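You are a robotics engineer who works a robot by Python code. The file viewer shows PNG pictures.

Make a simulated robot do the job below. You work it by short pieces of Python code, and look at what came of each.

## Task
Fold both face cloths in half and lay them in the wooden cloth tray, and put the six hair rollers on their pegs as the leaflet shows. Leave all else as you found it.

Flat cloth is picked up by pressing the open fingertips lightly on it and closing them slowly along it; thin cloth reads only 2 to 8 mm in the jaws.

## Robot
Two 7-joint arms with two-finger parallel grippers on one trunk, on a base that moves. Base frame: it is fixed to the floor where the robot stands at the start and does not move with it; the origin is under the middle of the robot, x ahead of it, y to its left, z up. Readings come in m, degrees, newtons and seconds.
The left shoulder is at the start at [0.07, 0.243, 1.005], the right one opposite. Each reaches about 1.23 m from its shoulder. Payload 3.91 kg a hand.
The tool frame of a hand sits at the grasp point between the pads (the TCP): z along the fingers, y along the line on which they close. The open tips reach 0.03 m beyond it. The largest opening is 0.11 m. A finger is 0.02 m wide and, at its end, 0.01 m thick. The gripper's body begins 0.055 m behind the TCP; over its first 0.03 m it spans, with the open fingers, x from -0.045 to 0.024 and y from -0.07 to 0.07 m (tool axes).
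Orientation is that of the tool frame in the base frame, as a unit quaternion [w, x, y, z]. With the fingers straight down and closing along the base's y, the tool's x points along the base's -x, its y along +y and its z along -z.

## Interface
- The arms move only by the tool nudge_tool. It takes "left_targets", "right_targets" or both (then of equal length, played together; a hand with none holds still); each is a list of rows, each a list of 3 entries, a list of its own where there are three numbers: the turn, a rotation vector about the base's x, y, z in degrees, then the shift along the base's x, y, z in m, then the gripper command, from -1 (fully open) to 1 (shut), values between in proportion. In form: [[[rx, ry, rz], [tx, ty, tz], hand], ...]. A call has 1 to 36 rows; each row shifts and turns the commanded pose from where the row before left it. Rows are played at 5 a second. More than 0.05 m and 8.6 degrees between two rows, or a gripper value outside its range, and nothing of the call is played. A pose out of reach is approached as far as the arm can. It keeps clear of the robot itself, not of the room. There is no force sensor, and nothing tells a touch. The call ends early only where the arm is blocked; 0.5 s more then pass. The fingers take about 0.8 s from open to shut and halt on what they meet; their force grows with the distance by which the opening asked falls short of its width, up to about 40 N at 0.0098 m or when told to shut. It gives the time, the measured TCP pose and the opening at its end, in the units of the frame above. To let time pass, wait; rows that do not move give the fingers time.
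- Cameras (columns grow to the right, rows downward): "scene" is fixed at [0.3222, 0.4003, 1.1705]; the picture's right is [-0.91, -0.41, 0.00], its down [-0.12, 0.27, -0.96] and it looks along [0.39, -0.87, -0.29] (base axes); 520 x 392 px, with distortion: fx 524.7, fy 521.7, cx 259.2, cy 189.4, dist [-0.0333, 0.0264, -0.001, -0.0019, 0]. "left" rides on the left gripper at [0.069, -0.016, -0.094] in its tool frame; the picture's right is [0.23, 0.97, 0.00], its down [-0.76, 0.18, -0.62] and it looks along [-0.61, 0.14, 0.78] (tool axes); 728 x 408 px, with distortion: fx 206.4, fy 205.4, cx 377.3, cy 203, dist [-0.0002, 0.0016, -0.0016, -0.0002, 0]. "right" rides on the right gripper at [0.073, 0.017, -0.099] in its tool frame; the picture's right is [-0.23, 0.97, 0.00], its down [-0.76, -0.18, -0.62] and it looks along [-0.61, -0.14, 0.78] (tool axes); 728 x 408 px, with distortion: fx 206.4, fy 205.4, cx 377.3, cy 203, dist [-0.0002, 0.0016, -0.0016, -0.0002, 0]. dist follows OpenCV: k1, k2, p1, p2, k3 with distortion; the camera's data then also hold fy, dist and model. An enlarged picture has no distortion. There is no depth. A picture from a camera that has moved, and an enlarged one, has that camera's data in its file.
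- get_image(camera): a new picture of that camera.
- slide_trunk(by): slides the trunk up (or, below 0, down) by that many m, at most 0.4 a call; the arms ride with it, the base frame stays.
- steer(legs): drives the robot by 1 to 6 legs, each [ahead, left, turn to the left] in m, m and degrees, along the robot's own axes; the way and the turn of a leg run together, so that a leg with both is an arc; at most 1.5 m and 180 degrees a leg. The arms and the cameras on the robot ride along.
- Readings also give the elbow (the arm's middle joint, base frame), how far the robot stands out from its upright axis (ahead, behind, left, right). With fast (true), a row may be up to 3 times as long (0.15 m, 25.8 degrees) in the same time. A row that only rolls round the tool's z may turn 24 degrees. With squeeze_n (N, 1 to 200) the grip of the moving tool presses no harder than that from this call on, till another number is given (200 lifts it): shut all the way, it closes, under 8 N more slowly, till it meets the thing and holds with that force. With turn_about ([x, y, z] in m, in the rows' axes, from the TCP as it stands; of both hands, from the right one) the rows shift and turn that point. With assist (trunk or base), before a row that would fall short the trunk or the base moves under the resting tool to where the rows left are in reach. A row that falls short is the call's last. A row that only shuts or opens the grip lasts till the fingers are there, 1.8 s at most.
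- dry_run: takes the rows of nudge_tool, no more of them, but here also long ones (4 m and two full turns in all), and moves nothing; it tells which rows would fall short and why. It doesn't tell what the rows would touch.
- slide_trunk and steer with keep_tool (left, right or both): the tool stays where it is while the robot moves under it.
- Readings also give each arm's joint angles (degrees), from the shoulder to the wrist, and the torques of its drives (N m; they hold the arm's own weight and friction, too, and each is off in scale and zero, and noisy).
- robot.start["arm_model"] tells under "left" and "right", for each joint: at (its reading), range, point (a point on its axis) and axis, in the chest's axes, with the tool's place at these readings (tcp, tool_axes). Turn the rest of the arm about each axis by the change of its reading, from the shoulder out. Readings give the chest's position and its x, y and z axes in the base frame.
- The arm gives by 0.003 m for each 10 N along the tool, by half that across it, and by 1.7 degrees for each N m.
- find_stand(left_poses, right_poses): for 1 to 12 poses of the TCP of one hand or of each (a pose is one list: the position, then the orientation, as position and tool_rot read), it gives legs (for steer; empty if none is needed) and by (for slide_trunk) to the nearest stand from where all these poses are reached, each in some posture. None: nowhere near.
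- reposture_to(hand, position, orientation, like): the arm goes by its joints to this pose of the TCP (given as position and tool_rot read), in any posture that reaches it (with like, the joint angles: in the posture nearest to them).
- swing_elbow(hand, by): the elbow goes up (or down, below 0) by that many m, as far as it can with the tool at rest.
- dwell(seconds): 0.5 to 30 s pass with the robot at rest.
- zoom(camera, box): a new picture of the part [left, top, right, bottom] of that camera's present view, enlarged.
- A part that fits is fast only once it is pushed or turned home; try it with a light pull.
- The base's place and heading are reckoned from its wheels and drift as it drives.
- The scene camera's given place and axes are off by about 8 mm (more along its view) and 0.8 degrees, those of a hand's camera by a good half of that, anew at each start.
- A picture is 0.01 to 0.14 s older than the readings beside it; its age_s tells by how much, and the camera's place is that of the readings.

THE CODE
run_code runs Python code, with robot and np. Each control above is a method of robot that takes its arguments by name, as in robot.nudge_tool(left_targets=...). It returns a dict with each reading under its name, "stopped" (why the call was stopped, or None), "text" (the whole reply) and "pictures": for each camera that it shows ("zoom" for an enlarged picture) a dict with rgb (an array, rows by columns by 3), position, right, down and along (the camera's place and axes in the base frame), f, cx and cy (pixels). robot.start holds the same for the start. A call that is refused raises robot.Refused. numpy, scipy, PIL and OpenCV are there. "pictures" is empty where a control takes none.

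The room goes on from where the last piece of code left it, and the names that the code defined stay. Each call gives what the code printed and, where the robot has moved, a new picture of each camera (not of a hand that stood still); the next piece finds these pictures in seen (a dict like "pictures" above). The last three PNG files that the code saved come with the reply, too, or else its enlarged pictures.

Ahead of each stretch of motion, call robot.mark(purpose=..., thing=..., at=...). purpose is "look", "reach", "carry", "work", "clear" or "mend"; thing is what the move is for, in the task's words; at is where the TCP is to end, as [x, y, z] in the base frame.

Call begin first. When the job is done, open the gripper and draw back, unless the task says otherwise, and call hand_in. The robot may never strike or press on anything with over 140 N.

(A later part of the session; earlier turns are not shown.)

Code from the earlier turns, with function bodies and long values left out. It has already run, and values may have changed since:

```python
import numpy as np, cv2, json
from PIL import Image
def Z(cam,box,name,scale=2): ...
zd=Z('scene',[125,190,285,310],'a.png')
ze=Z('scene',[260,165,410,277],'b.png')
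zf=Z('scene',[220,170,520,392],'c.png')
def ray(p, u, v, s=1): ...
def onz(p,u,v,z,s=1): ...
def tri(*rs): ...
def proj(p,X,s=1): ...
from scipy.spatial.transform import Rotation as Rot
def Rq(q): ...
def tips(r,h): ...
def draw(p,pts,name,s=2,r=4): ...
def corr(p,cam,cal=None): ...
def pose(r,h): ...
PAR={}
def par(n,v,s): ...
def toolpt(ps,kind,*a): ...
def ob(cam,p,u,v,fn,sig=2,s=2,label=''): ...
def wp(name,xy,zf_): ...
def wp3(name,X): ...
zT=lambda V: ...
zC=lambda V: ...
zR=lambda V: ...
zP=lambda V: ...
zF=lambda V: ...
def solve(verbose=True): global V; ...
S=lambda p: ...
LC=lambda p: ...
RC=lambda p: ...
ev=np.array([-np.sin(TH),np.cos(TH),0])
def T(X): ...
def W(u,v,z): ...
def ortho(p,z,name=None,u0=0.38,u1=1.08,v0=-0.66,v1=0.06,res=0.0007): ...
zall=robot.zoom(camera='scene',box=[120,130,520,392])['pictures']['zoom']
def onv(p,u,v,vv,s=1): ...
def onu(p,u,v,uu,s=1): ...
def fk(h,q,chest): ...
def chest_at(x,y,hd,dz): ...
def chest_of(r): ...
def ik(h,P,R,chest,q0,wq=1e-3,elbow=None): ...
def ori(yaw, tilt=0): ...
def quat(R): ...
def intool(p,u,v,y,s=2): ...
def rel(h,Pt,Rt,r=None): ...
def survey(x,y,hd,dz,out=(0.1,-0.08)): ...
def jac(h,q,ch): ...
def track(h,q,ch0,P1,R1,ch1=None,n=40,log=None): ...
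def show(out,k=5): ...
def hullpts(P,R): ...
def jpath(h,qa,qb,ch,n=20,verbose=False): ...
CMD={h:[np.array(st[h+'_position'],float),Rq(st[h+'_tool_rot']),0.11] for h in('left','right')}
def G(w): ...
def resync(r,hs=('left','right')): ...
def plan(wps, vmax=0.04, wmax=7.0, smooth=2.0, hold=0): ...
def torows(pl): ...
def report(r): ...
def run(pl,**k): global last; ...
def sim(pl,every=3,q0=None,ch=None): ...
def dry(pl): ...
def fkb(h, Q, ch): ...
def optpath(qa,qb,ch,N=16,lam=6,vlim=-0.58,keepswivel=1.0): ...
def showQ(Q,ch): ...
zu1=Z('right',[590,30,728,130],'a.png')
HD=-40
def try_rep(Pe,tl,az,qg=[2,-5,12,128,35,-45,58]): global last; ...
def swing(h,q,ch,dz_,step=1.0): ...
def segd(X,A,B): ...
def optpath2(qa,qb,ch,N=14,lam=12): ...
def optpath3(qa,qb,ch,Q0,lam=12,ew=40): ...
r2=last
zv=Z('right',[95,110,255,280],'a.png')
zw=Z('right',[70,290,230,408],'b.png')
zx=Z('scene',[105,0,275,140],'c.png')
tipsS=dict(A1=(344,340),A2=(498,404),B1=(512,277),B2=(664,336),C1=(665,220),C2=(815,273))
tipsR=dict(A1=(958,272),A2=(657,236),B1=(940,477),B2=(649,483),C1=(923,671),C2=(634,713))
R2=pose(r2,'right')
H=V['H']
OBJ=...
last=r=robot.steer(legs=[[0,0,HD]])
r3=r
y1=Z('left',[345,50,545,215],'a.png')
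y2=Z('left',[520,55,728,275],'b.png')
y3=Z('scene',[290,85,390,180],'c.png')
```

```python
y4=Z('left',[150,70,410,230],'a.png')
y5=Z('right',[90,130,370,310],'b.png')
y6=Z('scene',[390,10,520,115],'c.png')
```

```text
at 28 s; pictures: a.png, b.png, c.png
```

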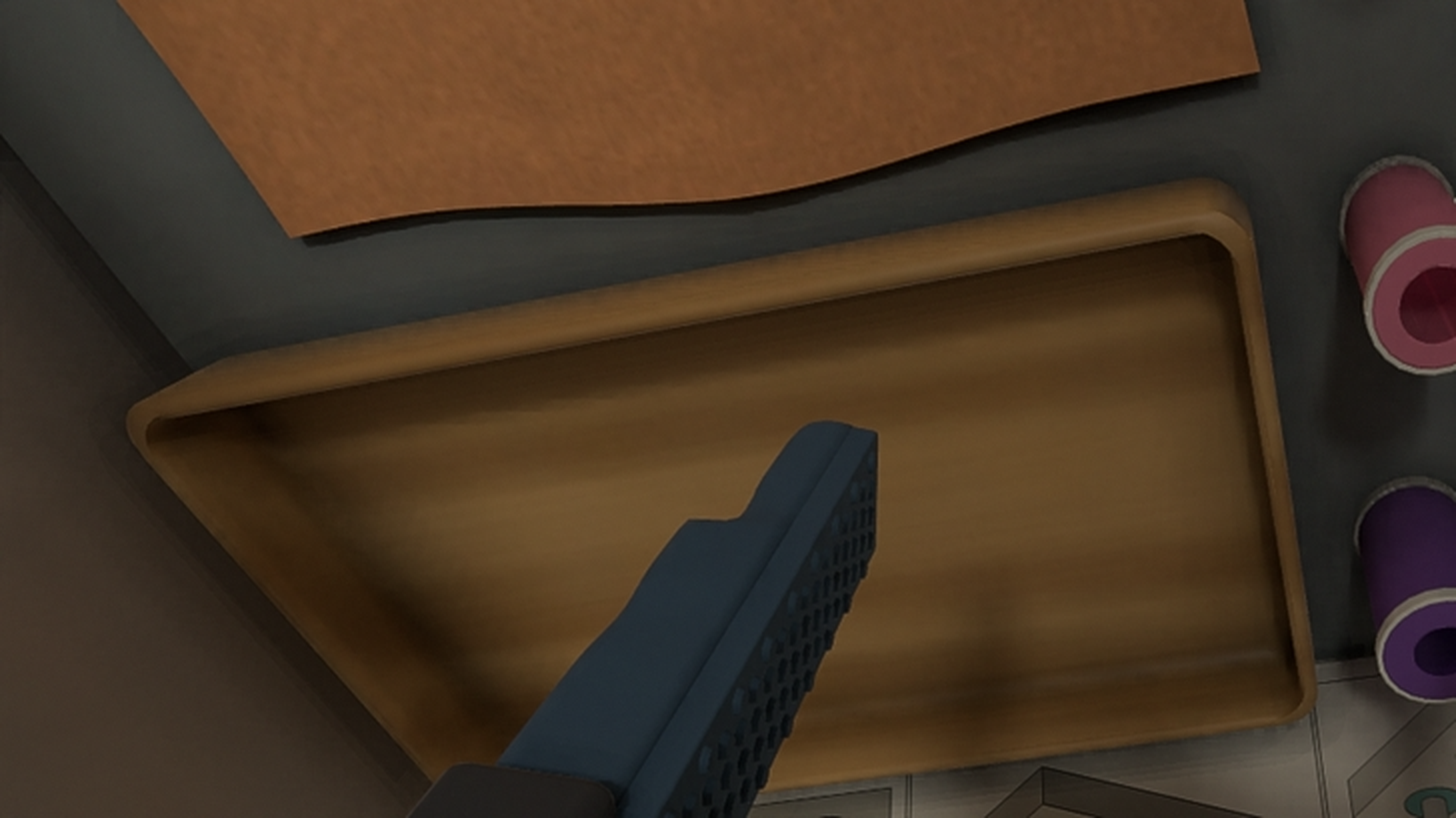

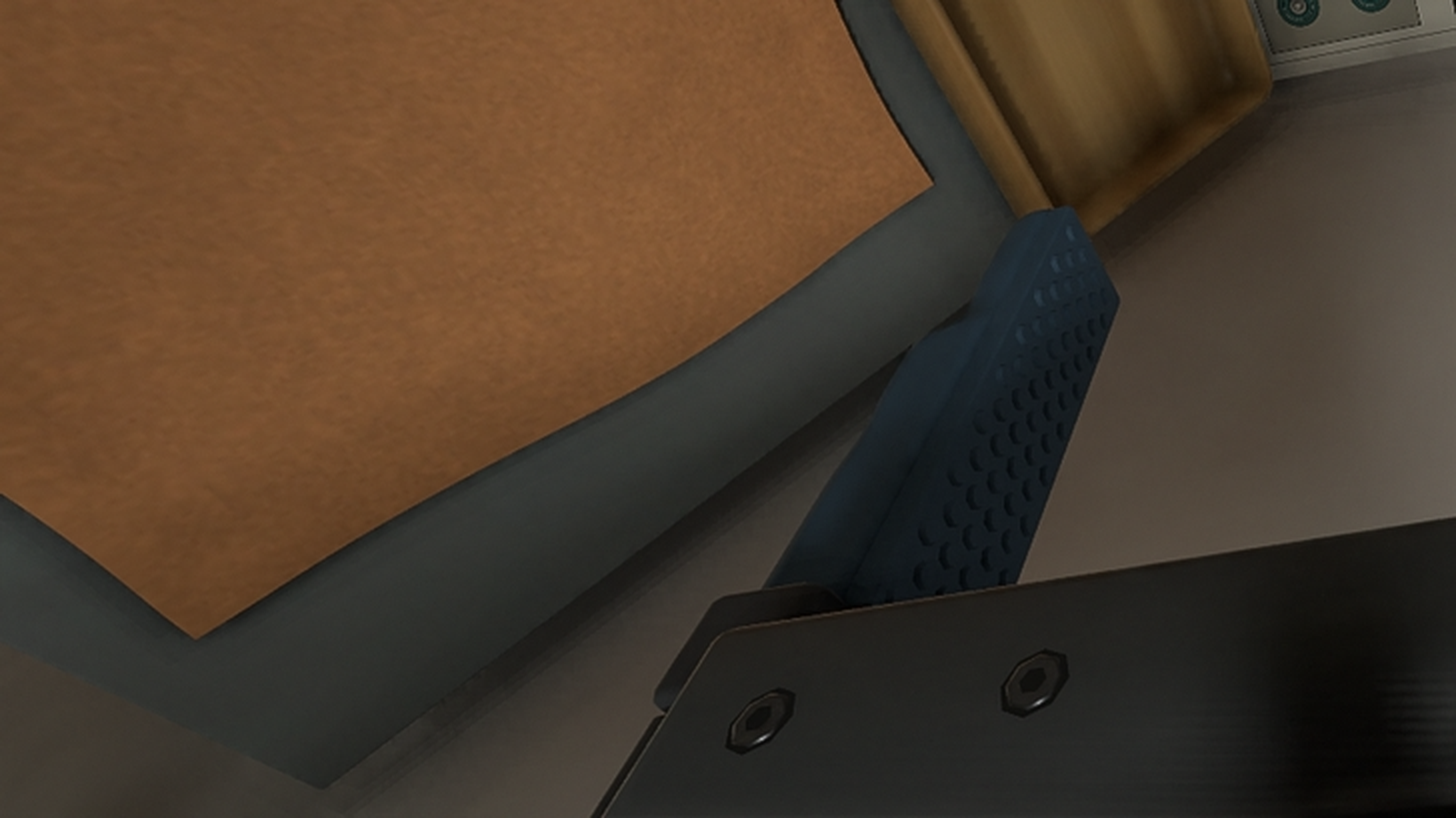

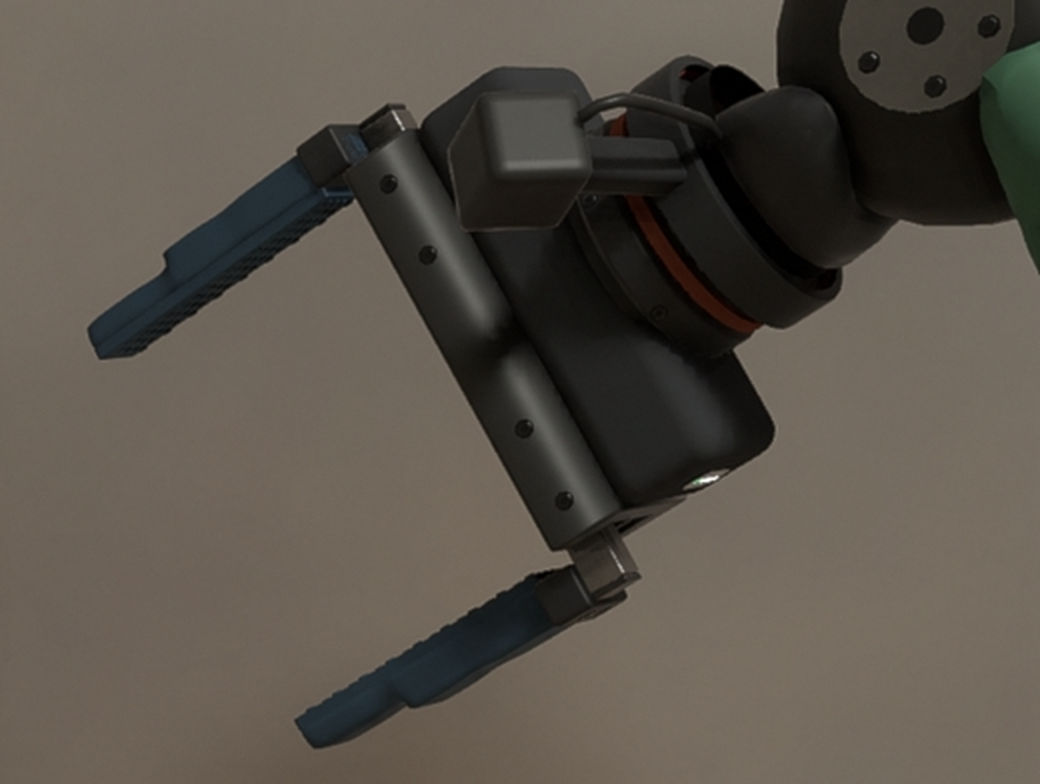

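```python
par('dx',0,0.005);par('dy',0,0.005);par('dth',0,0.02)
def Dm(V):
    c,s=np.cos(V['dth']),np.sin(V['dth']); return np.array([[c,-s,0],[s,c,0],[0,0,1]]),np.array([V['dx'],V['dy'],0])
def D(fn): return lambda V:Dm(V)[0]@fn(V)+Dm(V)[1]
def Di(fn): return lambda V:Dm(V)[0].T@(fn(V)-Dm(V)[1])
f=wp('oFL',W(.683,-.346,0)[:2],zC); ob('scene',zf,416,242,f,label='oFL')
for n,uv,zz in (('pk2',(603,394),zR),('te1',(850,547),zR),('pu2',(609,731),zR),('oFL',(430,169),zC),('wFR',(747,82),zC)): ob('left',y1,*uv,D(wp(n,0,zz)),2.5,label=n)
for n,uv,zz in (('pk1',(845,601),zR),('pu1',(711,777),zR),('gC2',(982,210),zP),('gB2',(1237,170),zP),('gC1',(872,409),zP),('gB1',(1083,381),zP),('gA1',(1304,353),zP)): ob('left',y2,*uv,D(wp(n,0,zz)),2.5,label=n)
ob('left',y4,290,237,D(wp('oFR',0,zC)),3,label='oFR')
ob('right',y5,934,184,D(wp('oFR',0,zC)),3,label='oFR'); ob('right',y5,197,640,D(wp('oNR',0,zC)),3,label='oNR')
L3=pose(r3,'left');R3=pose(r3,'right')
for k,uv in {(1,1):(340,340),(2,1):(417,333),(2,-1):(597,318),(1,-1):(669,312)}.items(): ob('scene',y3,*uv,Di(toolpt(L3,'s',*k)),3,label='scrS3')
for k,uv in {(-1,-1):(597,662),(1,-1):(641,680)}.items(): ob('scene',y3,*uv,Di(toolpt(L3,'tip',*k)),4,label='tipS3')
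for k,uv in {(1,1):(389,183),(2,1):(428,255),(2,-1):(524,428),(1,-1):(564,500)}.items(): ob('scene',y6,*uv,Di(toolpt(R3,'s',*k)),3,label='scrS3r')
solve(); H=V['H']
def S(p):
    q=corr(p,'scene'); Rm,t=Dm(V)
    q['position']=Rm@q['position']+t
    for k in('right','down','along'): q[k]=Rm@q[k]
    return q
def objs():
    global OBJ
    Rm,t=Dm(V)
    OBJ={n:T(Rm@[V[n+'x'],V[n+'y'],H]+t) for n in ['pu1','pu2','pk1','pk2','te1','te2','gA1','gA2','gB1','gB2','gC1','gC2','wNL','wNR','wFL','wFR','oNR','oFR','oFL']}
objs()
for n,x in OBJ.items(): print(n,x)
print('oNL',T(onz(S(zf),822,373,H+.0045,2)))
ortho(LC(y4),H+0.033,'a.png',0.66,0.88,-0.68,-0.3,0.0003);ortho(S(ze),H+0.033,'b.png',0.66,0.88,-0.68,-0.3,0.0003); ortho(S(zall),H+0.0045,'c.png',0.4,0.72,-0.64,0.02,0.0005);
```

```text
cost 33.88070787893953
scene [  1.5   1.3 -23.5] [-0.55  0.4  -0.43] sd [1.3 1.  0.9] [0.06 0.08 0.05]
left [ -5.8  -4.3 -19.6] [-0.21  0.04  0.36] sd [0.2 0.3 0.5] [0.12 0.08 0.07]
right [-4.3  0.7  0.3] [-0.28 -0.16  0.19] sd [0.2 0.3 0.4] [0.08 0.05 0.05]
ta 0.0096(0.2), tb 0.0010(0.2), tc 0.0287(0.4), sx 0.0232(0.4), sy1 0.0460(0.2), sy2 0.0252(0.1), sz -0.0657(0.4), bx 0.0228(0.6), by 0.0550(0.5), bz -0.0572(0.6), bx2 0.0228(0.6), bz2 -0.0759(0.5), H 0.7607(0.7), hr 0.0622(0.5), hc 0.0050(0.5), hpeg 0.0714(0.6), pu1x 0.9180(0.8), pu1y -0.3944(0.6), pk1x 0.8146(0.6), pk1y -0.3504(0.5), gA1x 0.7495(0.5), gA1y -0.2504(0.4), oNRx 0.2454(0.7), oNRy -0.6815(0.7), oFRx 0.4747(0.8), oFRy -0.7589(0.8), wNRx 0.3369(0.9), wNRy -0.3861(0.9), wNLx 0.4124(0.8), wNLy -0.1600(1.0), tNLx 0.4029(1.7), tNLy -0.1122(1.9), tFLx 1.0001(2.0), tFLy -0.2918(1.7), te2x 0.4960(0.7), te2y -0.4789(1.2), gA2x 0.6951(0.5), gA2y -0.2326(0.6), gB1x 0.7318(0.6), gB1y -0.3046(0.6), gB2x 0.6778(0.5), gB2y -0.2869(0.5), gC1x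 0.7143(0.6), gC1y -0.3589(0.6), gC2x 0.6603(0.5), gC2y -0.3412(0.5), wFLx 0.6405(0.6), wFLy -0.2352(0.9), wFRx 0.5657(0.5), wFRy -0.4618(0.6), te1x 0.6529(0.6), te1y -0.4763(0.6), pk2x 0.5941(0.5), pk2y -0.5152(0.7), pu2x 0.6781(0.7), pu2y -0.5432(0.8), dx -0.0010(1.2), dy -0.0008(1.1), dth -0.0160(1.7), oFLx 0.5494(0.7), oFLy -0.5317(0.8)
big: [('scene', 'tNL', [3.9, -9.8]), ('scene', 'wFL', [-1.1, 3.0])]
pu1 [ 0.9917 -0.117   0.7607]
pu2 [ 0.8043 -0.3282  0.7607]
pk1 [ 0.8801 -0.1044  0.7607]
pk2 [ 0.7158 -0.3252  0.7607]
te1 [ 0.761  -0.2712  0.7607]
te2 [ 0.6114 -0.3185  0.7607]
gA1 [ 0.7891 -0.0271  0.7607]
gA2 [ 0.7319 -0.0256  0.7607]
gB1 [ 0.7877 -0.0841  0.7607]
gB2 [ 0.7308 -0.0826  0.7607]
gC1 [ 0.7863 -0.1412  0.7607]
gC2 [ 0.7295 -0.1396  0.7607]
wNL [ 0.4402 -0.0367  0.7607]
wNR [ 0.4324 -0.275   0.7607]
wFL [ 0.6803 -0.0437  0.7607]
wFR [ 0.6733 -0.2822  0.7607]
oNR [ 0.429  -0.5842  0.7607]
oFR [ 0.6709 -0.593   0.7607]
oFL [ 0.6776 -0.3539  0.7607]
oNL [ 0.4372 -0.3478  0.7652]
at 28 s; pictures: a.png, b.png, c.png
```

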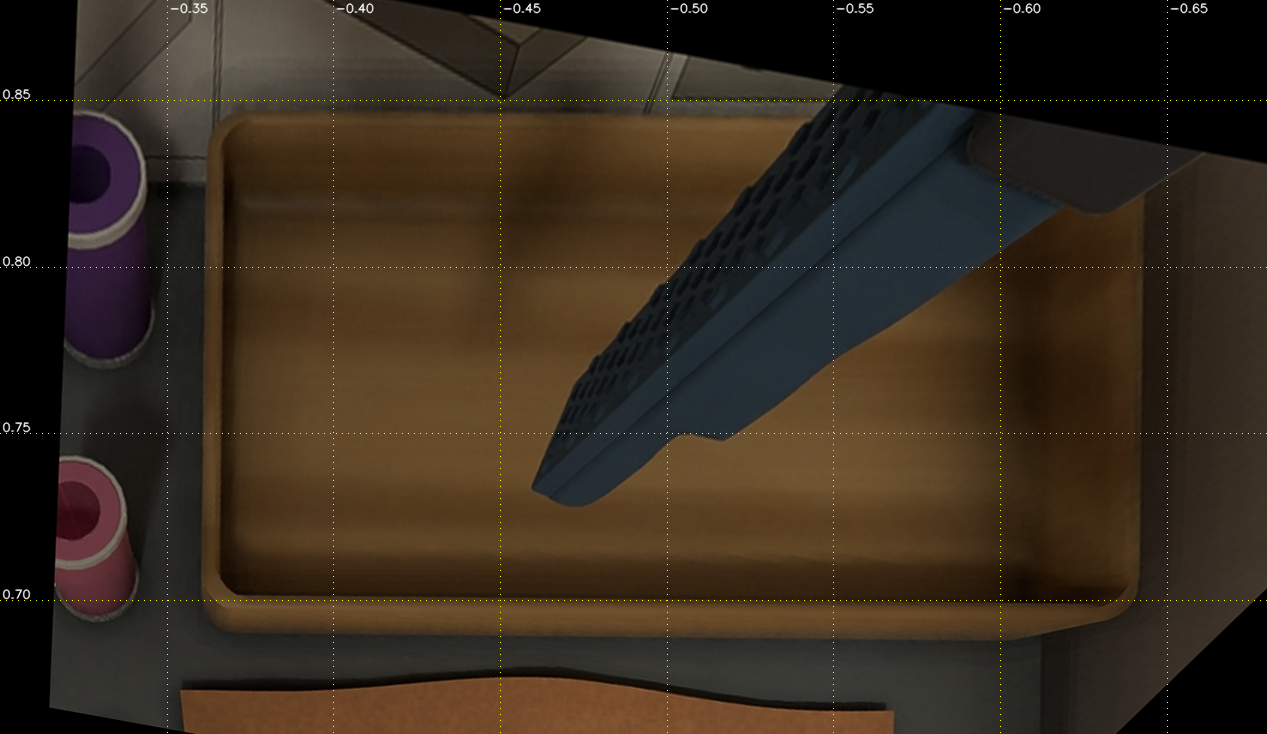

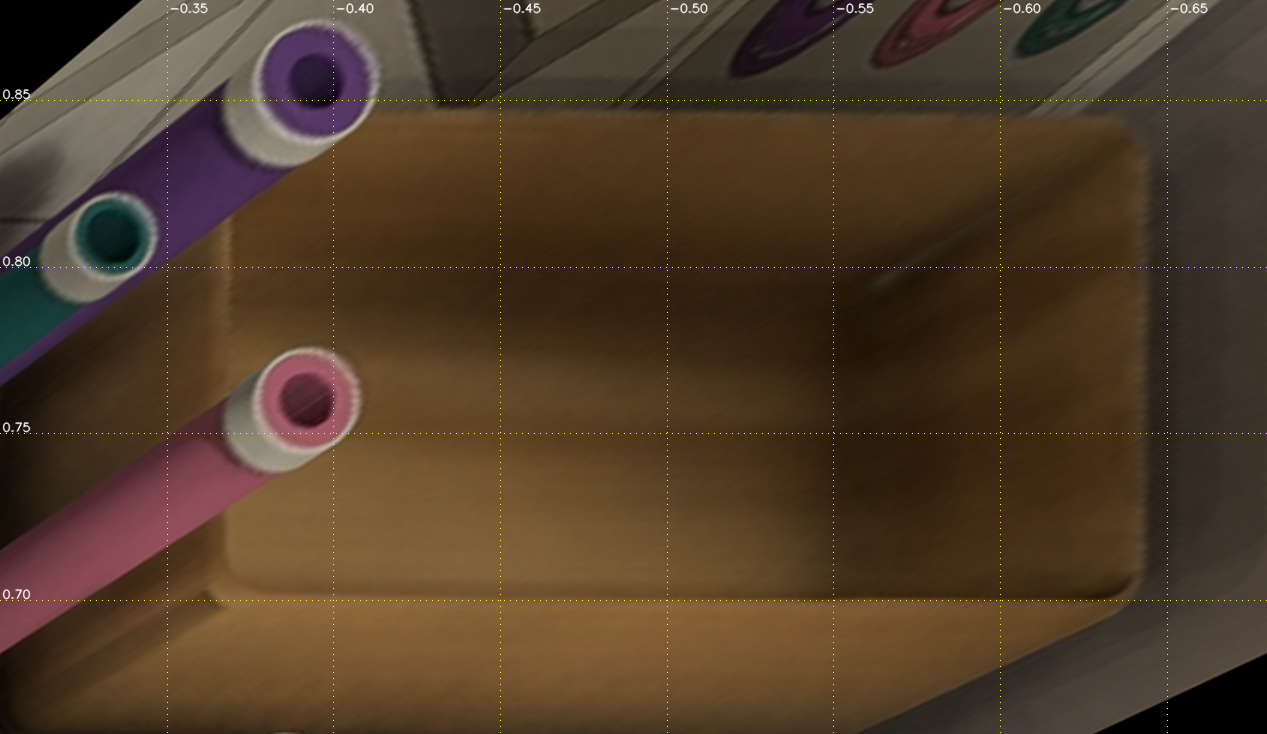

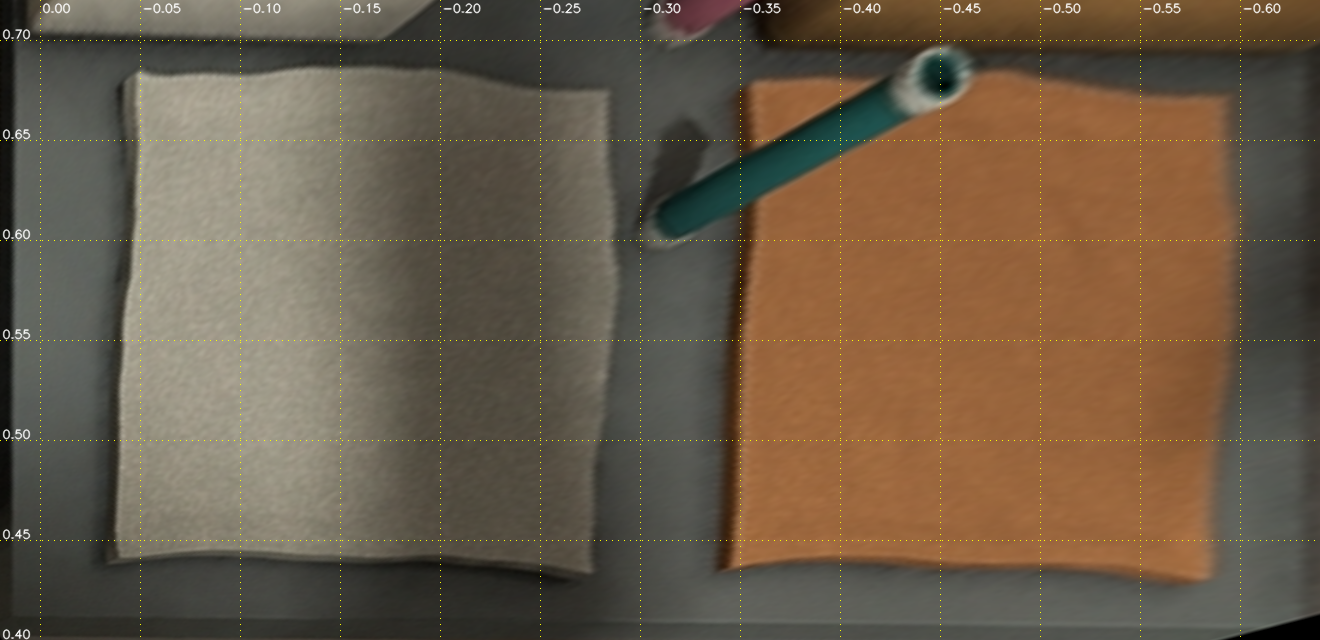

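```python
OP={'left':(0.5595,-0.391),'right':(0.5545,-0.551)}
pl=plan({'left':[(W(.585,-.375,.88),ori(97),0.06),(W(*OP['left'],0.815),ori(90),0.052)],
         'right':[(W(.565,-.548,.90),ori(90,14),0.06),(W(*OP['right'],0.815),ori(90),0.052)]},vmax=[0.035,0.022],wmax=7)
qq=sim(pl,2); dry(pl)
def handgap(pl):
    g=np.array([[x,y,z] for x in(-.045,.024) for y in(-.07,-.035,0,.035,.07) for z in(-.055,-.085,-.11)]+[[x,y,z] for x in(.06,.1) for y in(-.04,0,.04) for z in(-.095,-.135)]+[[.045*np.cos(a),.045*np.sin(a),z] for a in np.arange(0,6.28,.785) for z in(-.125,-.19)]+[[0,y,z] for y in(-.05,.05) for z in(.03,-.02)])
    out=[]
    for (Pl,Rl,_),(Pr,Rr,_) in zip(pl['left'],pl['right']):
        A=Pl+g@Rl.T;B=Pr+g@Rr.T; out.append(round(float(np.linalg.norm(A[:,None]-B[None],axis=2).min()),3))
    return out
print(handgap(pl))
chn=chest_of(last)
for h,vv,vt in (('right',-.551,-.577),('left',-.391,-.417)):
    q_=qq[h]
    for Pt,Rt in ((W(.557,vv,.793),ori(90)),(W(.557,vv,.90),ori(90,8)),(W(.60,vv,.96),ori(90,15)),(W(.83,vt,.95),ori(90,15)),(W(.74,vt,.81),ori(90,15)),(W(.72,vt,.89),ori(90,15)),(W(.557,vv+.31,.87),ori(90,5)),(W(.557,vv+.31,.793),ori(90)),(W(.58,vv+.31,.99),ori(90,18)),(W(.83,vt,.99),ori(90,15))):
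        q_,o=track(h,q_,chn,Pt,Rt,n=8); print(h,T(Pt).round(2),q_.round(0),T(o[-1][2]).round(2),'vmin %.2f err %.3f'%(min(x[2]@ev for x in o),max(x[3] for x in o)))
```

```text
left 15 rows
   1 [ 0.706 -0.367  0.923] [ 57.  16. -76.  80.  58. -89.  54.] elbow [0.62 0.12 1.15] err 0.000
   3 [ 0.675 -0.369  0.912] [ 57.  16. -78.  83.  59. -88.  44.] elbow [0.62 0.13 1.15] err 0.000
   5 [ 0.645 -0.371  0.901] [ 57.  16. -81.  85.  59. -86.  34.] elbow [0.62 0.13 1.14] err 0.000
   7 [ 0.614 -0.373  0.891] [ 57.  16. -84.  87.  59. -85.  24.] elbow [0.62 0.12 1.14] err 0.000
   9 [ 0.587 -0.376  0.877] [ 57.  16. -87.  89.  59. -83.  15.] elbow [0.62 0.12 1.14] err 0.000
   11 [ 0.572 -0.383  0.847] [ 56.  14. -89.  87.  57. -81.  11.] elbow [0.61 0.11 1.13] err 0.000
   13 [ 0.561 -0.39   0.819] [ 55.  13. -90.  84.  56. -79.   8.] elbow [0.6  0.1  1.12] err 0.000
   14 [ 0.56  -0.391  0.815] [ 55.  12. -90.  84.  56. -79.   8.] elbow [0.6  0.09 1.12] err 0.000
right 15 rows
   1 [ 0.6   -0.518  1.065] [ 11.  22.  -9. 118.  28. -74.  90.] elbow [ 0.02 -0.48  0.94] err 0.000
   3 [ 0.591 -0.525  1.024] [ 12.  23. -11. 115.  28. -80.  90.] elbow [ 0.02 -0.5   0.94] err 0.000
   5 [ 0.582 -0.533  0.982] [ 13.  24. -13. 112.  29. -85.  90.] elbow [ 0.02 -0.5   0.95] err 0.000
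   7 [ 0.573 -0.541  0.94 ] [ 14.  25. -15. 107.  29. -90.  89.] elbow [ 0.03 -0.51  0.95] err 0.000
   9 [ 0.565 -0.547  0.899] [ 15.  25. -17. 102.  29. -94.  89.] elbow [ 0.04 -0.52  0.96] err 0.000
   11 [ 0.56  -0.55   0.857] [ 16.  24. -19.  97.  29. -97.  88.] elbow [ 0.05 -0.51  0.96] err 0.000
   13 [ 0.555 -0.551  0.82 ] [ 17.  24. -21.  92.  28. -99.  88.] elbow [ 0.06 -0.51  0.96] err 0.000
   14 [ 0.554 -0.551  0.815] [ 17.  24. -22.  92.  28. -99.  88.] elbow [ 0.06 -0.51  0.96] err 0.000
dry: every row is in reach
[0.116, 0.102, 0.085, 0.077, 0.068, 0.054, 0.052, 0.038, 0.018, 0.026, 0.022, 0.021, 0.023, 0.02, 0.018]
right [ 0.56 -0.55  0.79] [ 17.  23. -22.  89.  27. -97.  87.] [ 0.06 -0.51  0.96] vmin -0.51 err 0.000
right [ 0.56 -0.55  0.9 ] [  17.   25.  -18.  101.   30. -100.   89.] [ 0.05 -0.52  0.96] vmin -0.52 err 0.000
right [ 0.6  -0.55  0.96] [ 20.  24. -17. 102.  31. -99.  89.] [ 0.08 -0.53  0.97] vmin -0.53 err 0.000
right [ 0.83 -0.58  0.95] [ 43.  12. -23.  64.  27. -87.  82.] [ 0.29 -0.49  1.06] vmin -0.52 err 0.000
right [ 0.74 -0.58  0.81] [ 31.  15. -23.  69.  26. -79.  81.] [ 0.2  -0.49  1.  ] vmin -0.49 err 0.000
right [ 0.72 -0.58  0.89] [ 30.  18. -21.  79.  28. -88.  84.] [ 0.18 -0.51  1.  ] vmin -0.51 err 0.000
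right [ 0.56 -0.24  0.87] [  12.    9.  -36.  107.   14. -107.  106.] [ 0.08 -0.37  0.91] vmin -0.49 err 0.000
right [ 0.56 -0.24  0.79] [  12.    9.  -37.   99.   14. -103.  105.] [ 0.08 -0.36  0.91] vmin -0.37 err 0.000
right [ 0.58 -0.24  0.99] [  16.    9.  -34.  117.   13. -107.  107.] [ 0.11 -0.38  0.92] vmin -0.38 err 0.000
right [ 0.83 -0.58  0.99] [ 44.  12. -22.  67.  27. -91.  83.] [ 0.3  -0.5   1.07] vmin -0.50 err 0.000
left [ 0.56 -0.39  0.79] [ 54.  12. -91.  82.  56. -78.   7.] [0.59 0.09 1.11] vmin 0.09 err 0.000
left [ 0.56 -0.39  0.9 ] [ 60.  14. -91.  93.  52. -86.  15.] [0.62 0.1  1.16] vmin 0.09 err 0.000
left [ 0.6  -0.39  0.96] [ 64.  15. -90.  95.  50. -89.  15.] [0.64 0.1  1.2 ] vmin 0.10 err 0.000
left [ 0.83 -0.42  0.95] [ 68.  11. -87.  65.  56. -77.  -9.] [0.65 0.06 1.23] vmin 0.06 err 0.000
left [ 0.74 -0.42  0.81] [ 60.   8. -92.  65.  49. -72.  -1.] [0.61 0.05 1.16] vmin 0.05 err 0.000
left [ 0.72 -0.42  0.89] [ 64.  11. -90.  75.  51. -79.   2.] [0.63 0.07 1.19] vmin 0.05 err 0.000
left [ 0.56 -0.08  0.87] [ 54.  46. -94. 119.  48. -78.  12.] [0.6  0.4  1.19] vmin 0.11 err 0.000
left [ 0.56 -0.08  0.79] [ 51.  44. -95. 110.  50. -72.   8.] [0.59 0.39 1.16] vmin 0.39 err 0.000
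left [ 0.58 -0.08  0.99] [ 62.  48. -92. 128.  43. -89.  17.] [0.62 0.4  1.24] vmin 0.39 err 0.000
left [ 0.83 -0.42  0.99] [ 70.  12. -86.  68.  57. -80.  -8.] [0.66 0.06 1.25] vmin 0.06 err 0.000
at 28 s; pictures: scene
```

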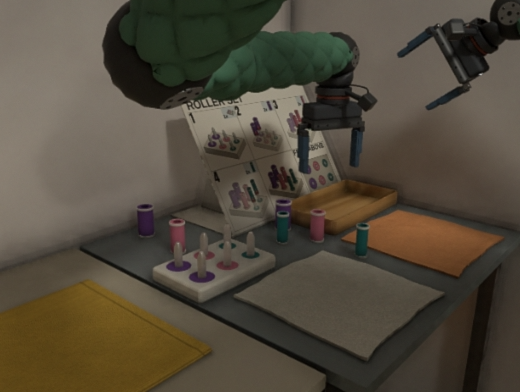

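```python
robot.mark(purpose='reach',thing='orange face cloth',at=W(*OP['right'],0.815).tolist())
last=r=robot.swing_elbow(hand='right',by=-0.02); report(r)
pl=plan({'left':[(W(.585,-.37,.875),ori(92),0.06),(W(*OP['left'],0.812),ori(90),0.052)],
         'right':[(W(.565,-.548,.90),ori(90,14),0.06),(W(*OP['right'],0.812),ori(90),0.052)]},vmax=[0.035,0.022],wmax=7)
d=robot.dry_run(**torows(pl)); print(d['text'],min(handgap(pl)))
if d['text'].startswith('every row'): r=run(pl)
```

```text
t 29.4 stopped None
  left at [ 0.7208 -0.3665  0.9287] err mm [-0.2 -0.4  0.1] deg [0. 0. 0.] open 0.1099 q [ 57.  17. -74.  81.  58. -90.  60.] elbow [0.62 0.13 1.15]
  right at [ 0.6028 -0.5152  1.0863] err mm [-1.  -1.4  0.1] deg [-0.1  0.1 -0. ] open 0.1099 q [ 10.  15.  -4. 121.  26. -75.  84.] elbow [ 0.04 -0.43  0.92]
every row is in reach 0.018
t 33.6 stopped None
  left at [ 0.5591 -0.3905  0.8133] err mm [-0.4  0.5  1.3] deg [-0.1 -0.1 -0.1] open 0.0518 q [ 55.  13. -90.  86.  55. -80.   9.] elbow [0.6  0.1  1.12]
  right at [ 0.5526 -0.5511  0.81  ] err mm [-1.9 -0.1 -2. ] deg [-0.1 -0.2  0. ] open 0.0532 q [  14.   19.  -16.   93.   22. -101.   83.] elbow [ 0.06 -0.47  0.94]
at 34 s; pictures: scene, right, left
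```

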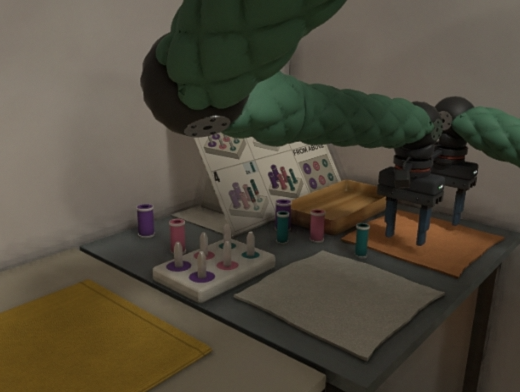

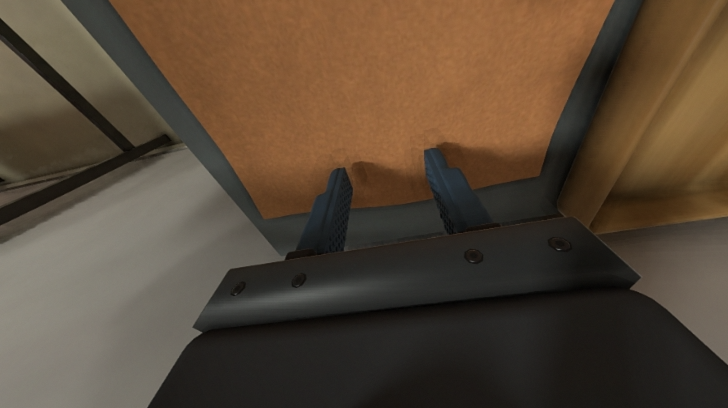

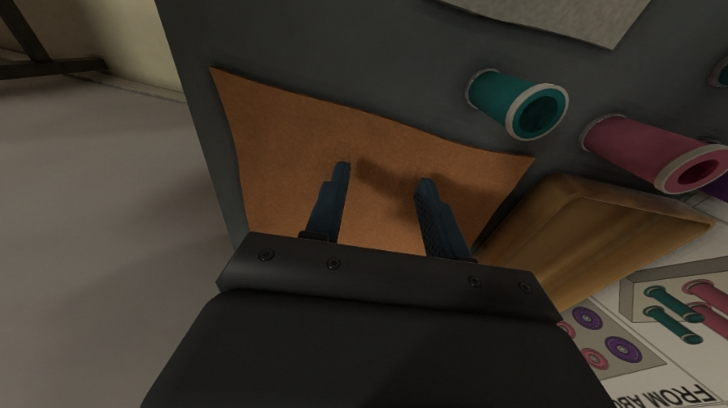

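```python
r4=last
y7=Z('left',[190,50,580,240],'a.png'); y8=Z('right',[230,120,580,240],'b.png')
a=ortho(LC(seen['left']),H+.0047,None,0.41,0.71,-0.62,-0.29,0.0005); b=ortho(RC(seen['right']),H+.0047,None,0.41,0.71,-0.62,-0.29,0.0005)
im=np.hstack([a,b]).copy()
for k,h in enumerate(('left','right')):
    t=T(last[h+'_position']); c=(int((-0.29-t[1])/.0005)+k*a.shape[1],int((0.71-t[0])/.0005)); cv2.drawMarker(im,c,(255,255,0),0,20)
for u in (0.435,0.555,0.675): im[int((0.71-u)/.0005),::5]=(0,255,255)
Image.fromarray(im).save('c.png')
Rm,t=Dm(V)
for n,p in (('oFL',LC(y7)),('te2',LC(y7)),('oNR',RC(y8)),('oFR',RC(y8))):
    print(n,proj(p,Rm@[V[n+'x'],V[n+'y'],H+(V['hr'] if n=='te2' else V['hc'])]+t,2))
```

```text
oFL [1285.3237  460.7727]
te2 [1294.6125  309.9461]
oNR [137.5469 570.1186]
oFR [1273.5565  388.302 ]
at 34 s; pictures: a.png, b.png, c.png
```

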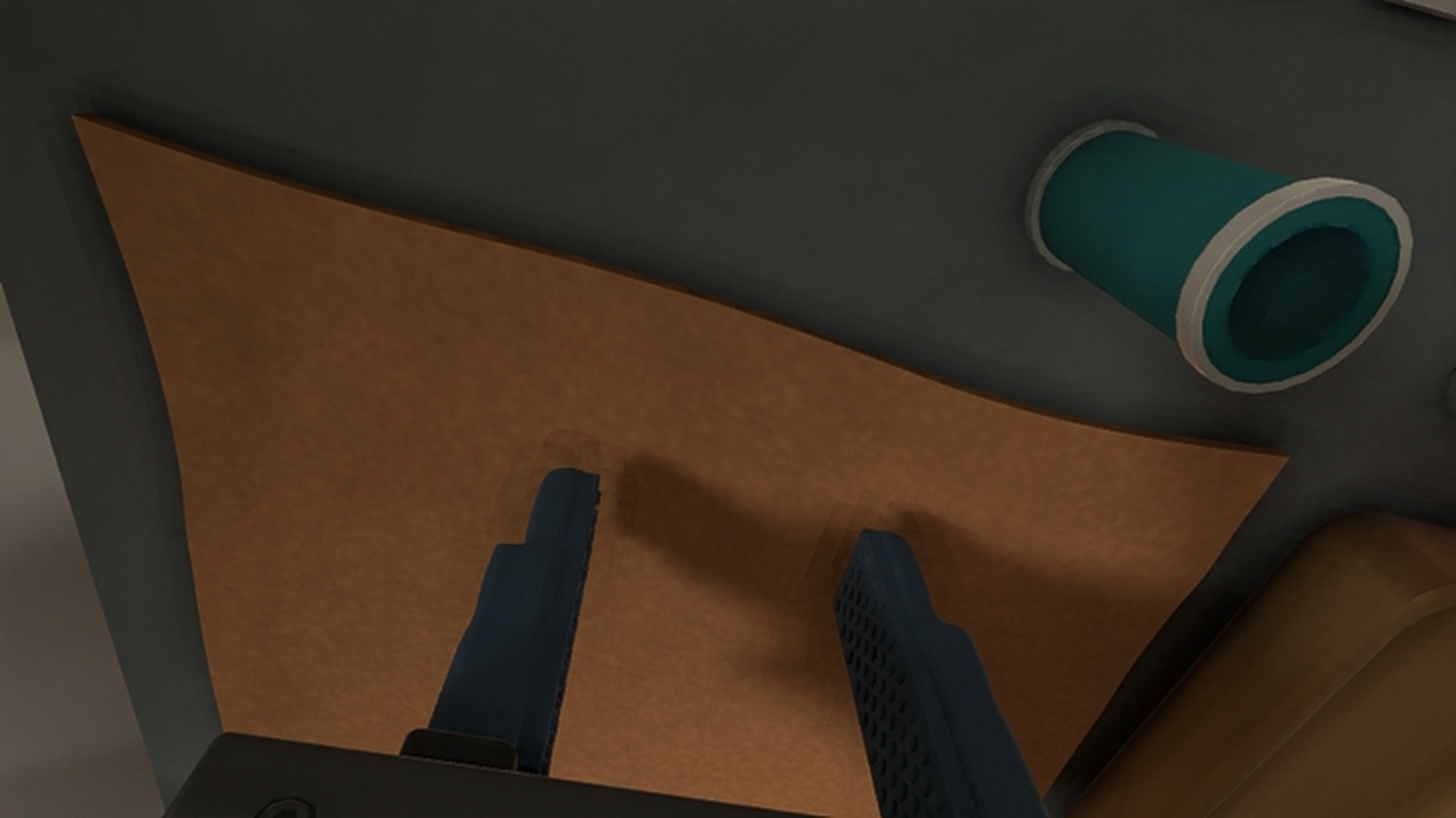

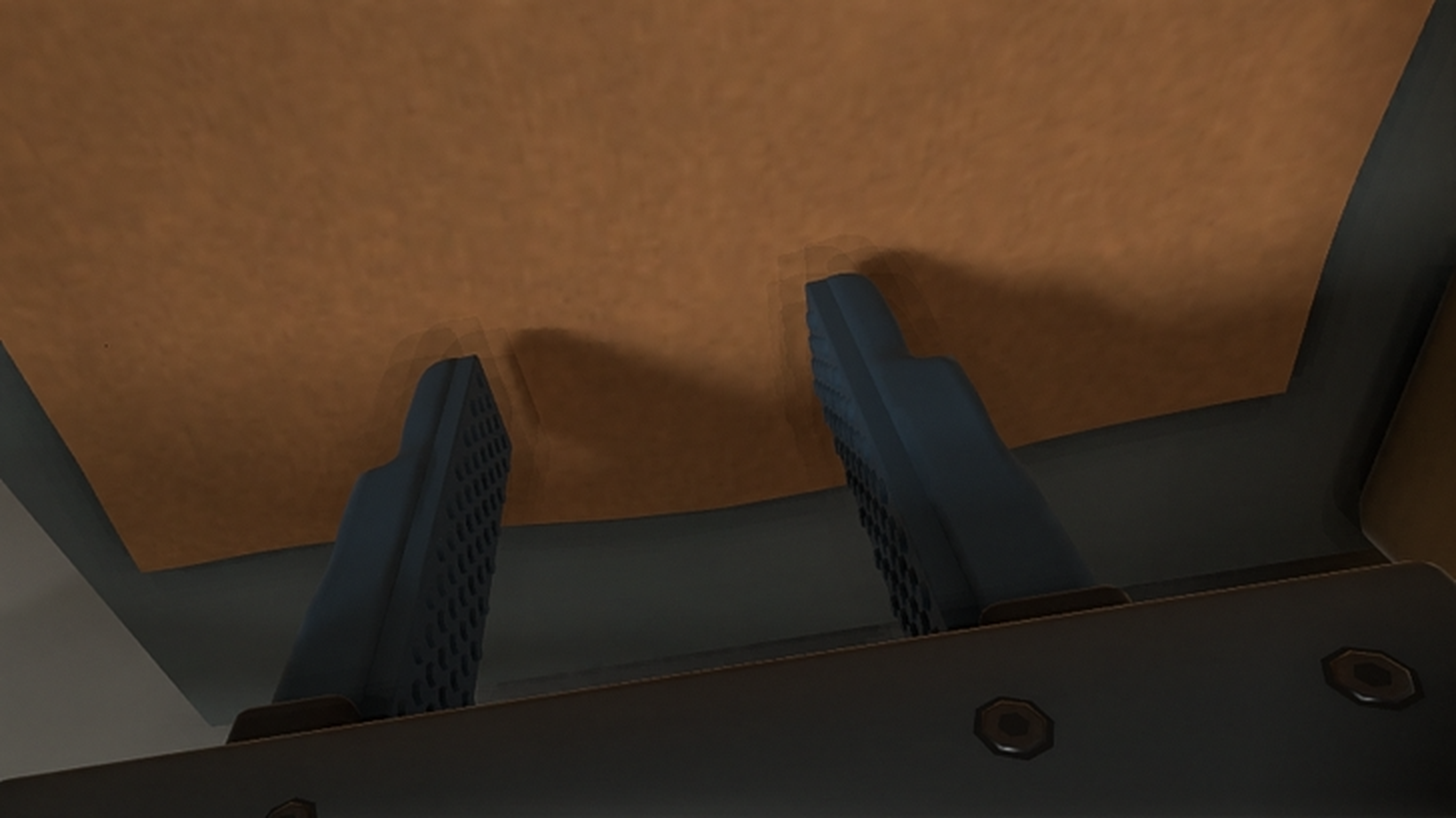

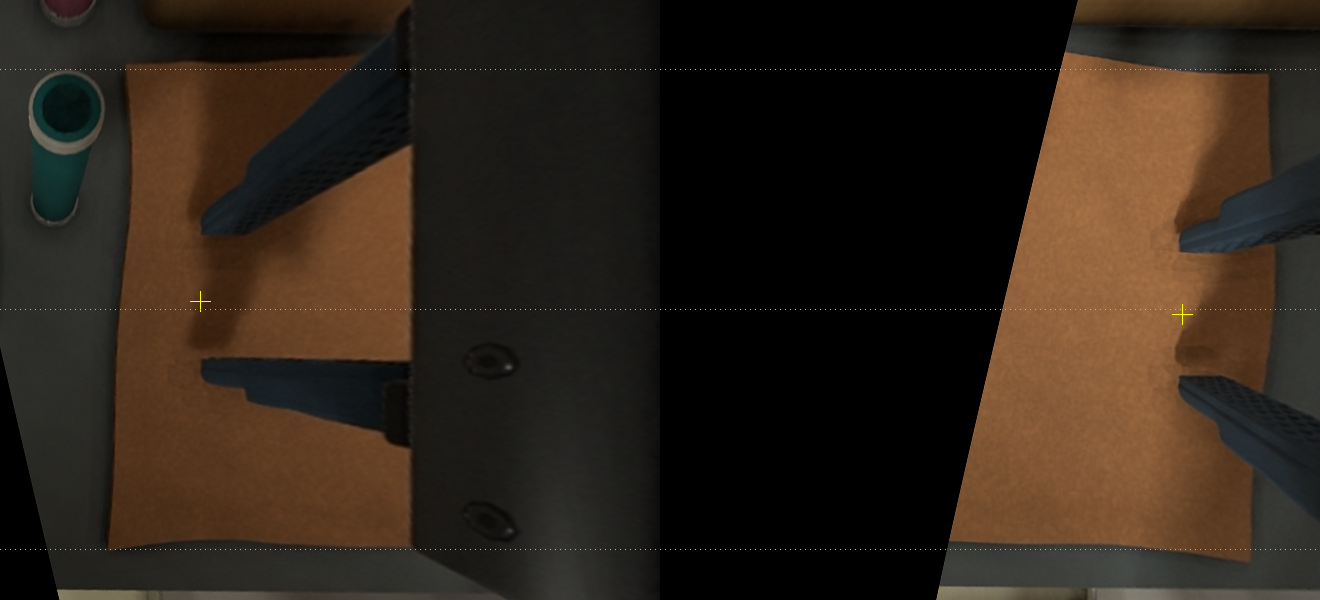

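```python
tq0={h:np.array(last[h+'_joint torques']) for h in('left','right')}
pl=plan({'left':[(W(0.5598,-0.3915,0.7910),ori(90),0.052)],'right':[(W(0.5570,-0.551,0.7942),ori(90),0.052)]},vmax=0.006,smooth=1.5)
robot.mark(purpose='reach',thing='orange face cloth',at=W(0.556,-0.551,0.794).tolist())
r=run(pl)
def force(h,dq):
    J=jac(h,np.array(last[h+'_joint angles']),chest_of(last))[3]
    return T(np.linalg.lstsq(J[:3,:4].T,dq[:4],rcond=None)[0])
for h in tq0: print(h,np.array(r[h+'_joint torques'])-tq0[h],force(h,np.array(r[h+'_joint torques'])-tq0[h]))
y9=Z('scene',[375,190,485,270],'a.png')
```

```text
t 35.5 stopped None
  left at [ 0.5578 -0.3902  0.7951] err mm [-2.   1.3  4.1] deg [-0.1 -0.1  0.1] open 0.0518 q [ 54.  12. -90.  84.  55. -78.   8.] elbow [0.59 0.1  1.11]
  right at [ 0.5555 -0.5514  0.795 ] err mm [-1.5 -0.4  0.8] deg [-0.1 -0.1  0. ] open 0.0519 q [  15.   19.  -16.   91.   22. -100.   82.] elbow [ 0.06 -0.47  0.93]
left [-2.27 -0.2  -1.35 -1.29  0.03  0.15  0.05] [ 0.4553 -2.5603 -5.2715]
right [ 1.61 -0.72 -1.1  -1.59 -0.25  0.28 -0.03] [ 7.5234 -1.9951 -5.2389]
at 36 s; pictures: scene, right, left, a.png
```

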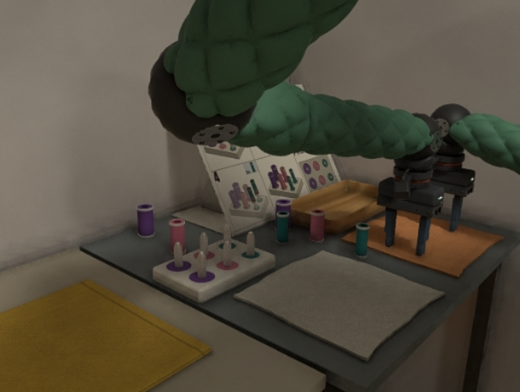

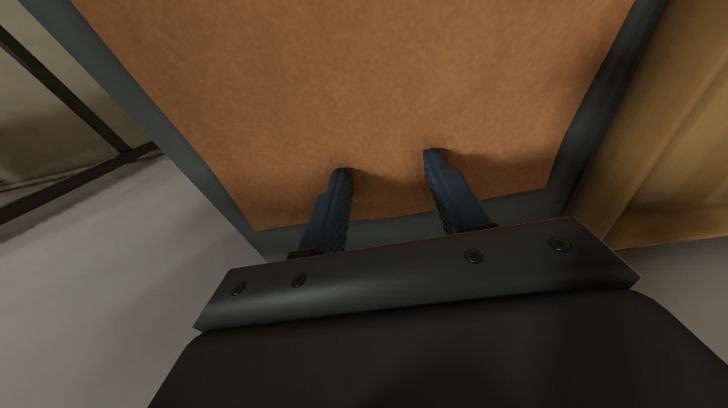

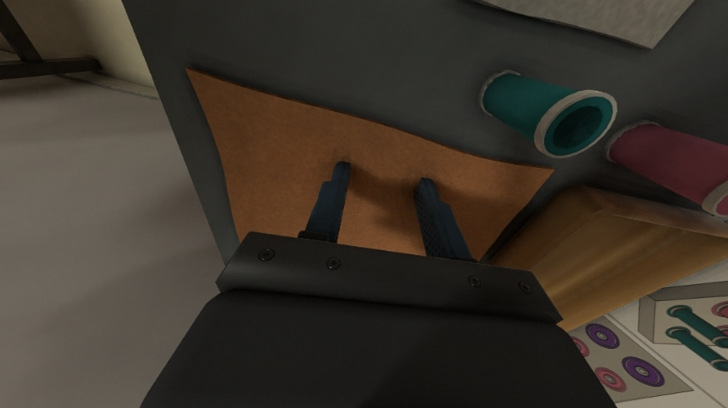

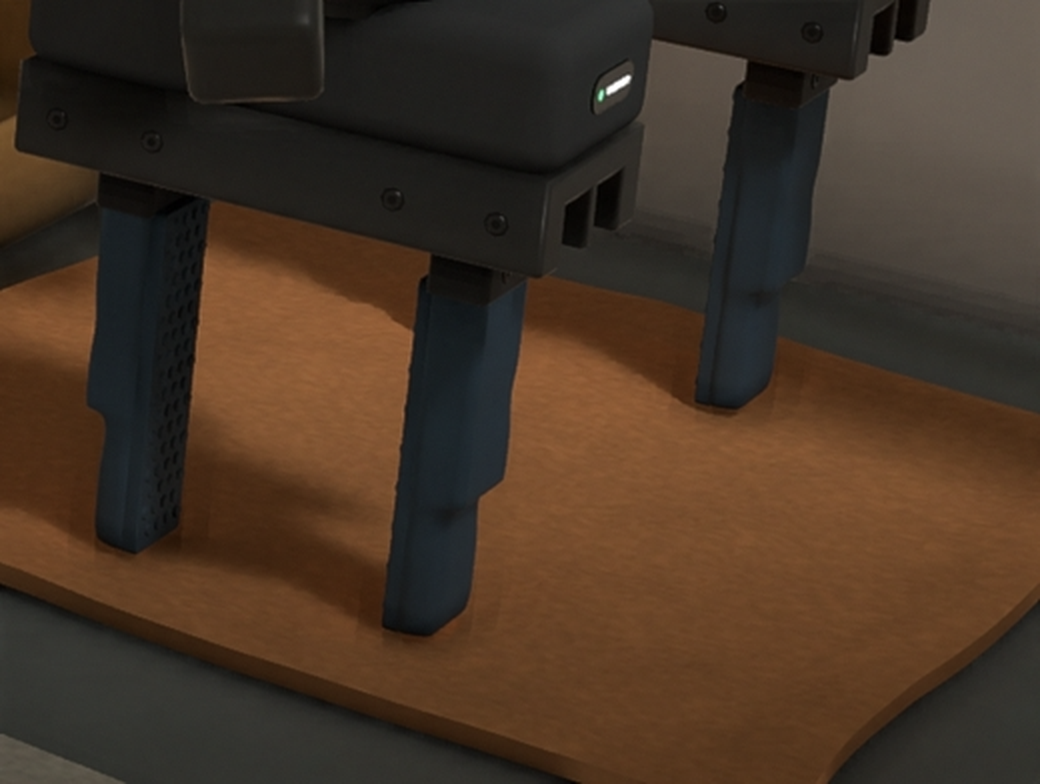

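```python
def closing(hs,w0,w1,n,hold=2,dP=None):
    return {h:[(CMD[h][0]+(0 if dP is None else dP*min(1,(i+1)/n)),CMD[h][1],w0+(w1-w0)*min(1,(i+1)/n)) for i in range(n+hold)] for h in hs}
robot.mark(purpose='work',thing='orange face cloth',at=CMD['right'][0].tolist())
r=run(closing(('left','right'),0.052,0.0,12))
y9=Z('scene',[335,170,515,290],'a.png')
```

```text
t 45.9 stopped None
  left at [ 0.558  -0.3903  0.7949] err mm [-1.8  1.2  3.9] deg [-0.1  0.1  0.1] open 0.0057 q [ 54.  12. -90.  83.  55. -79.   8.] elbow [0.59 0.1  1.11]
  right at [ 0.5557 -0.5517  0.7951] err mm [-1.3 -0.7  0.9] deg [ 0.  -0.2  0.1] open 0.0066 q [ 15.  19. -16.  91.  22. -99.  83.] elbow [ 0.06 -0.47  0.94]
at 46 s; pictures: scene, right, left, a.png
```

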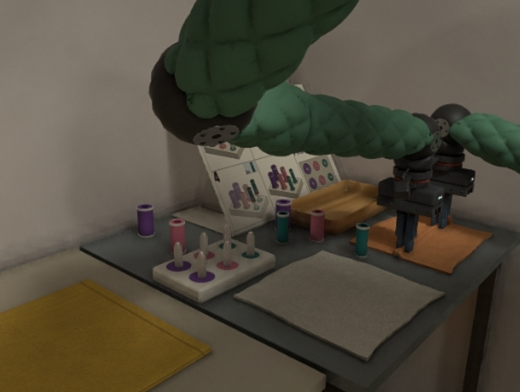

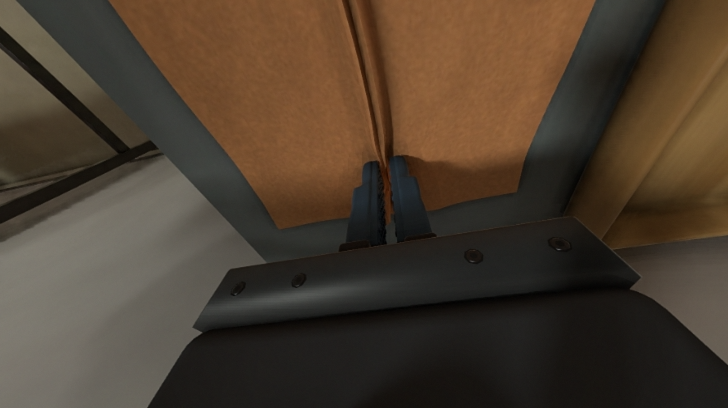

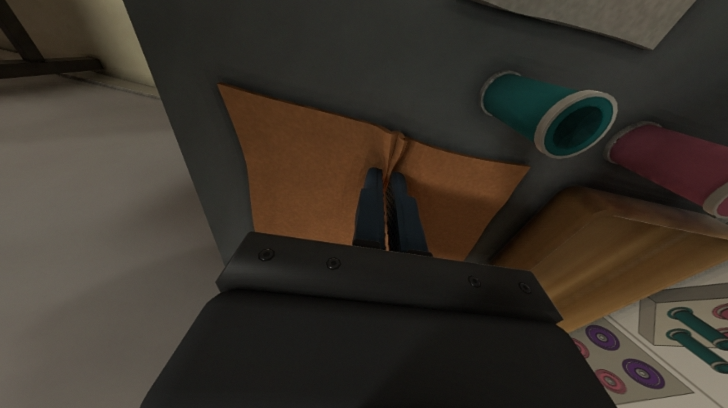

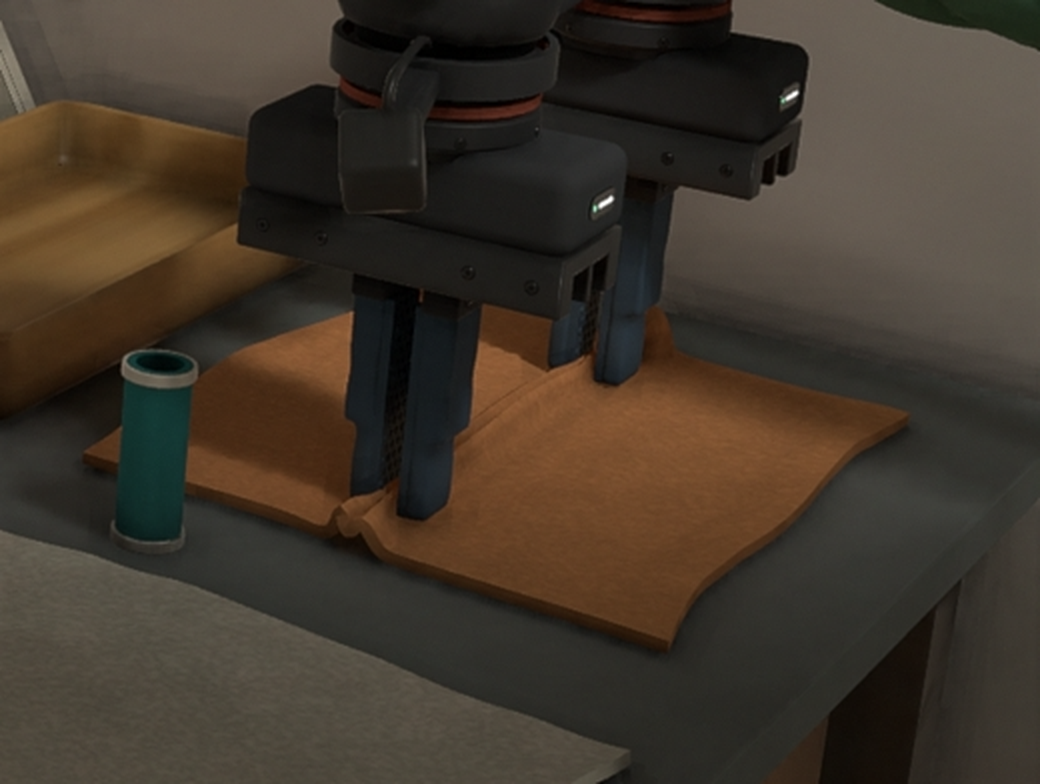

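```python
Z('left',[335,115,455,200],'a.png'); Z('right',[300,0,460,200],'b.png'); Z('scene',[375,205,465,270],'c.png')
print(T(onz(LC(seen['left']),218,86,H+.0047)),T(onz(LC(seen['left']),530,167,H+.0047)),T(onz(RC(seen['right']),277,229,H+.0047)),T(onz(RC(seen['right']),517,191,H+.0047)))
```

```text
[ 0.4512 -0.3496  0.7654] [ 0.6605 -0.355   0.7654] [ 0.4514 -0.5869  0.7654] [ 0.6522 -0.5923  0.7654]
at 46 s; pictures: a.png, b.png, c.png
```

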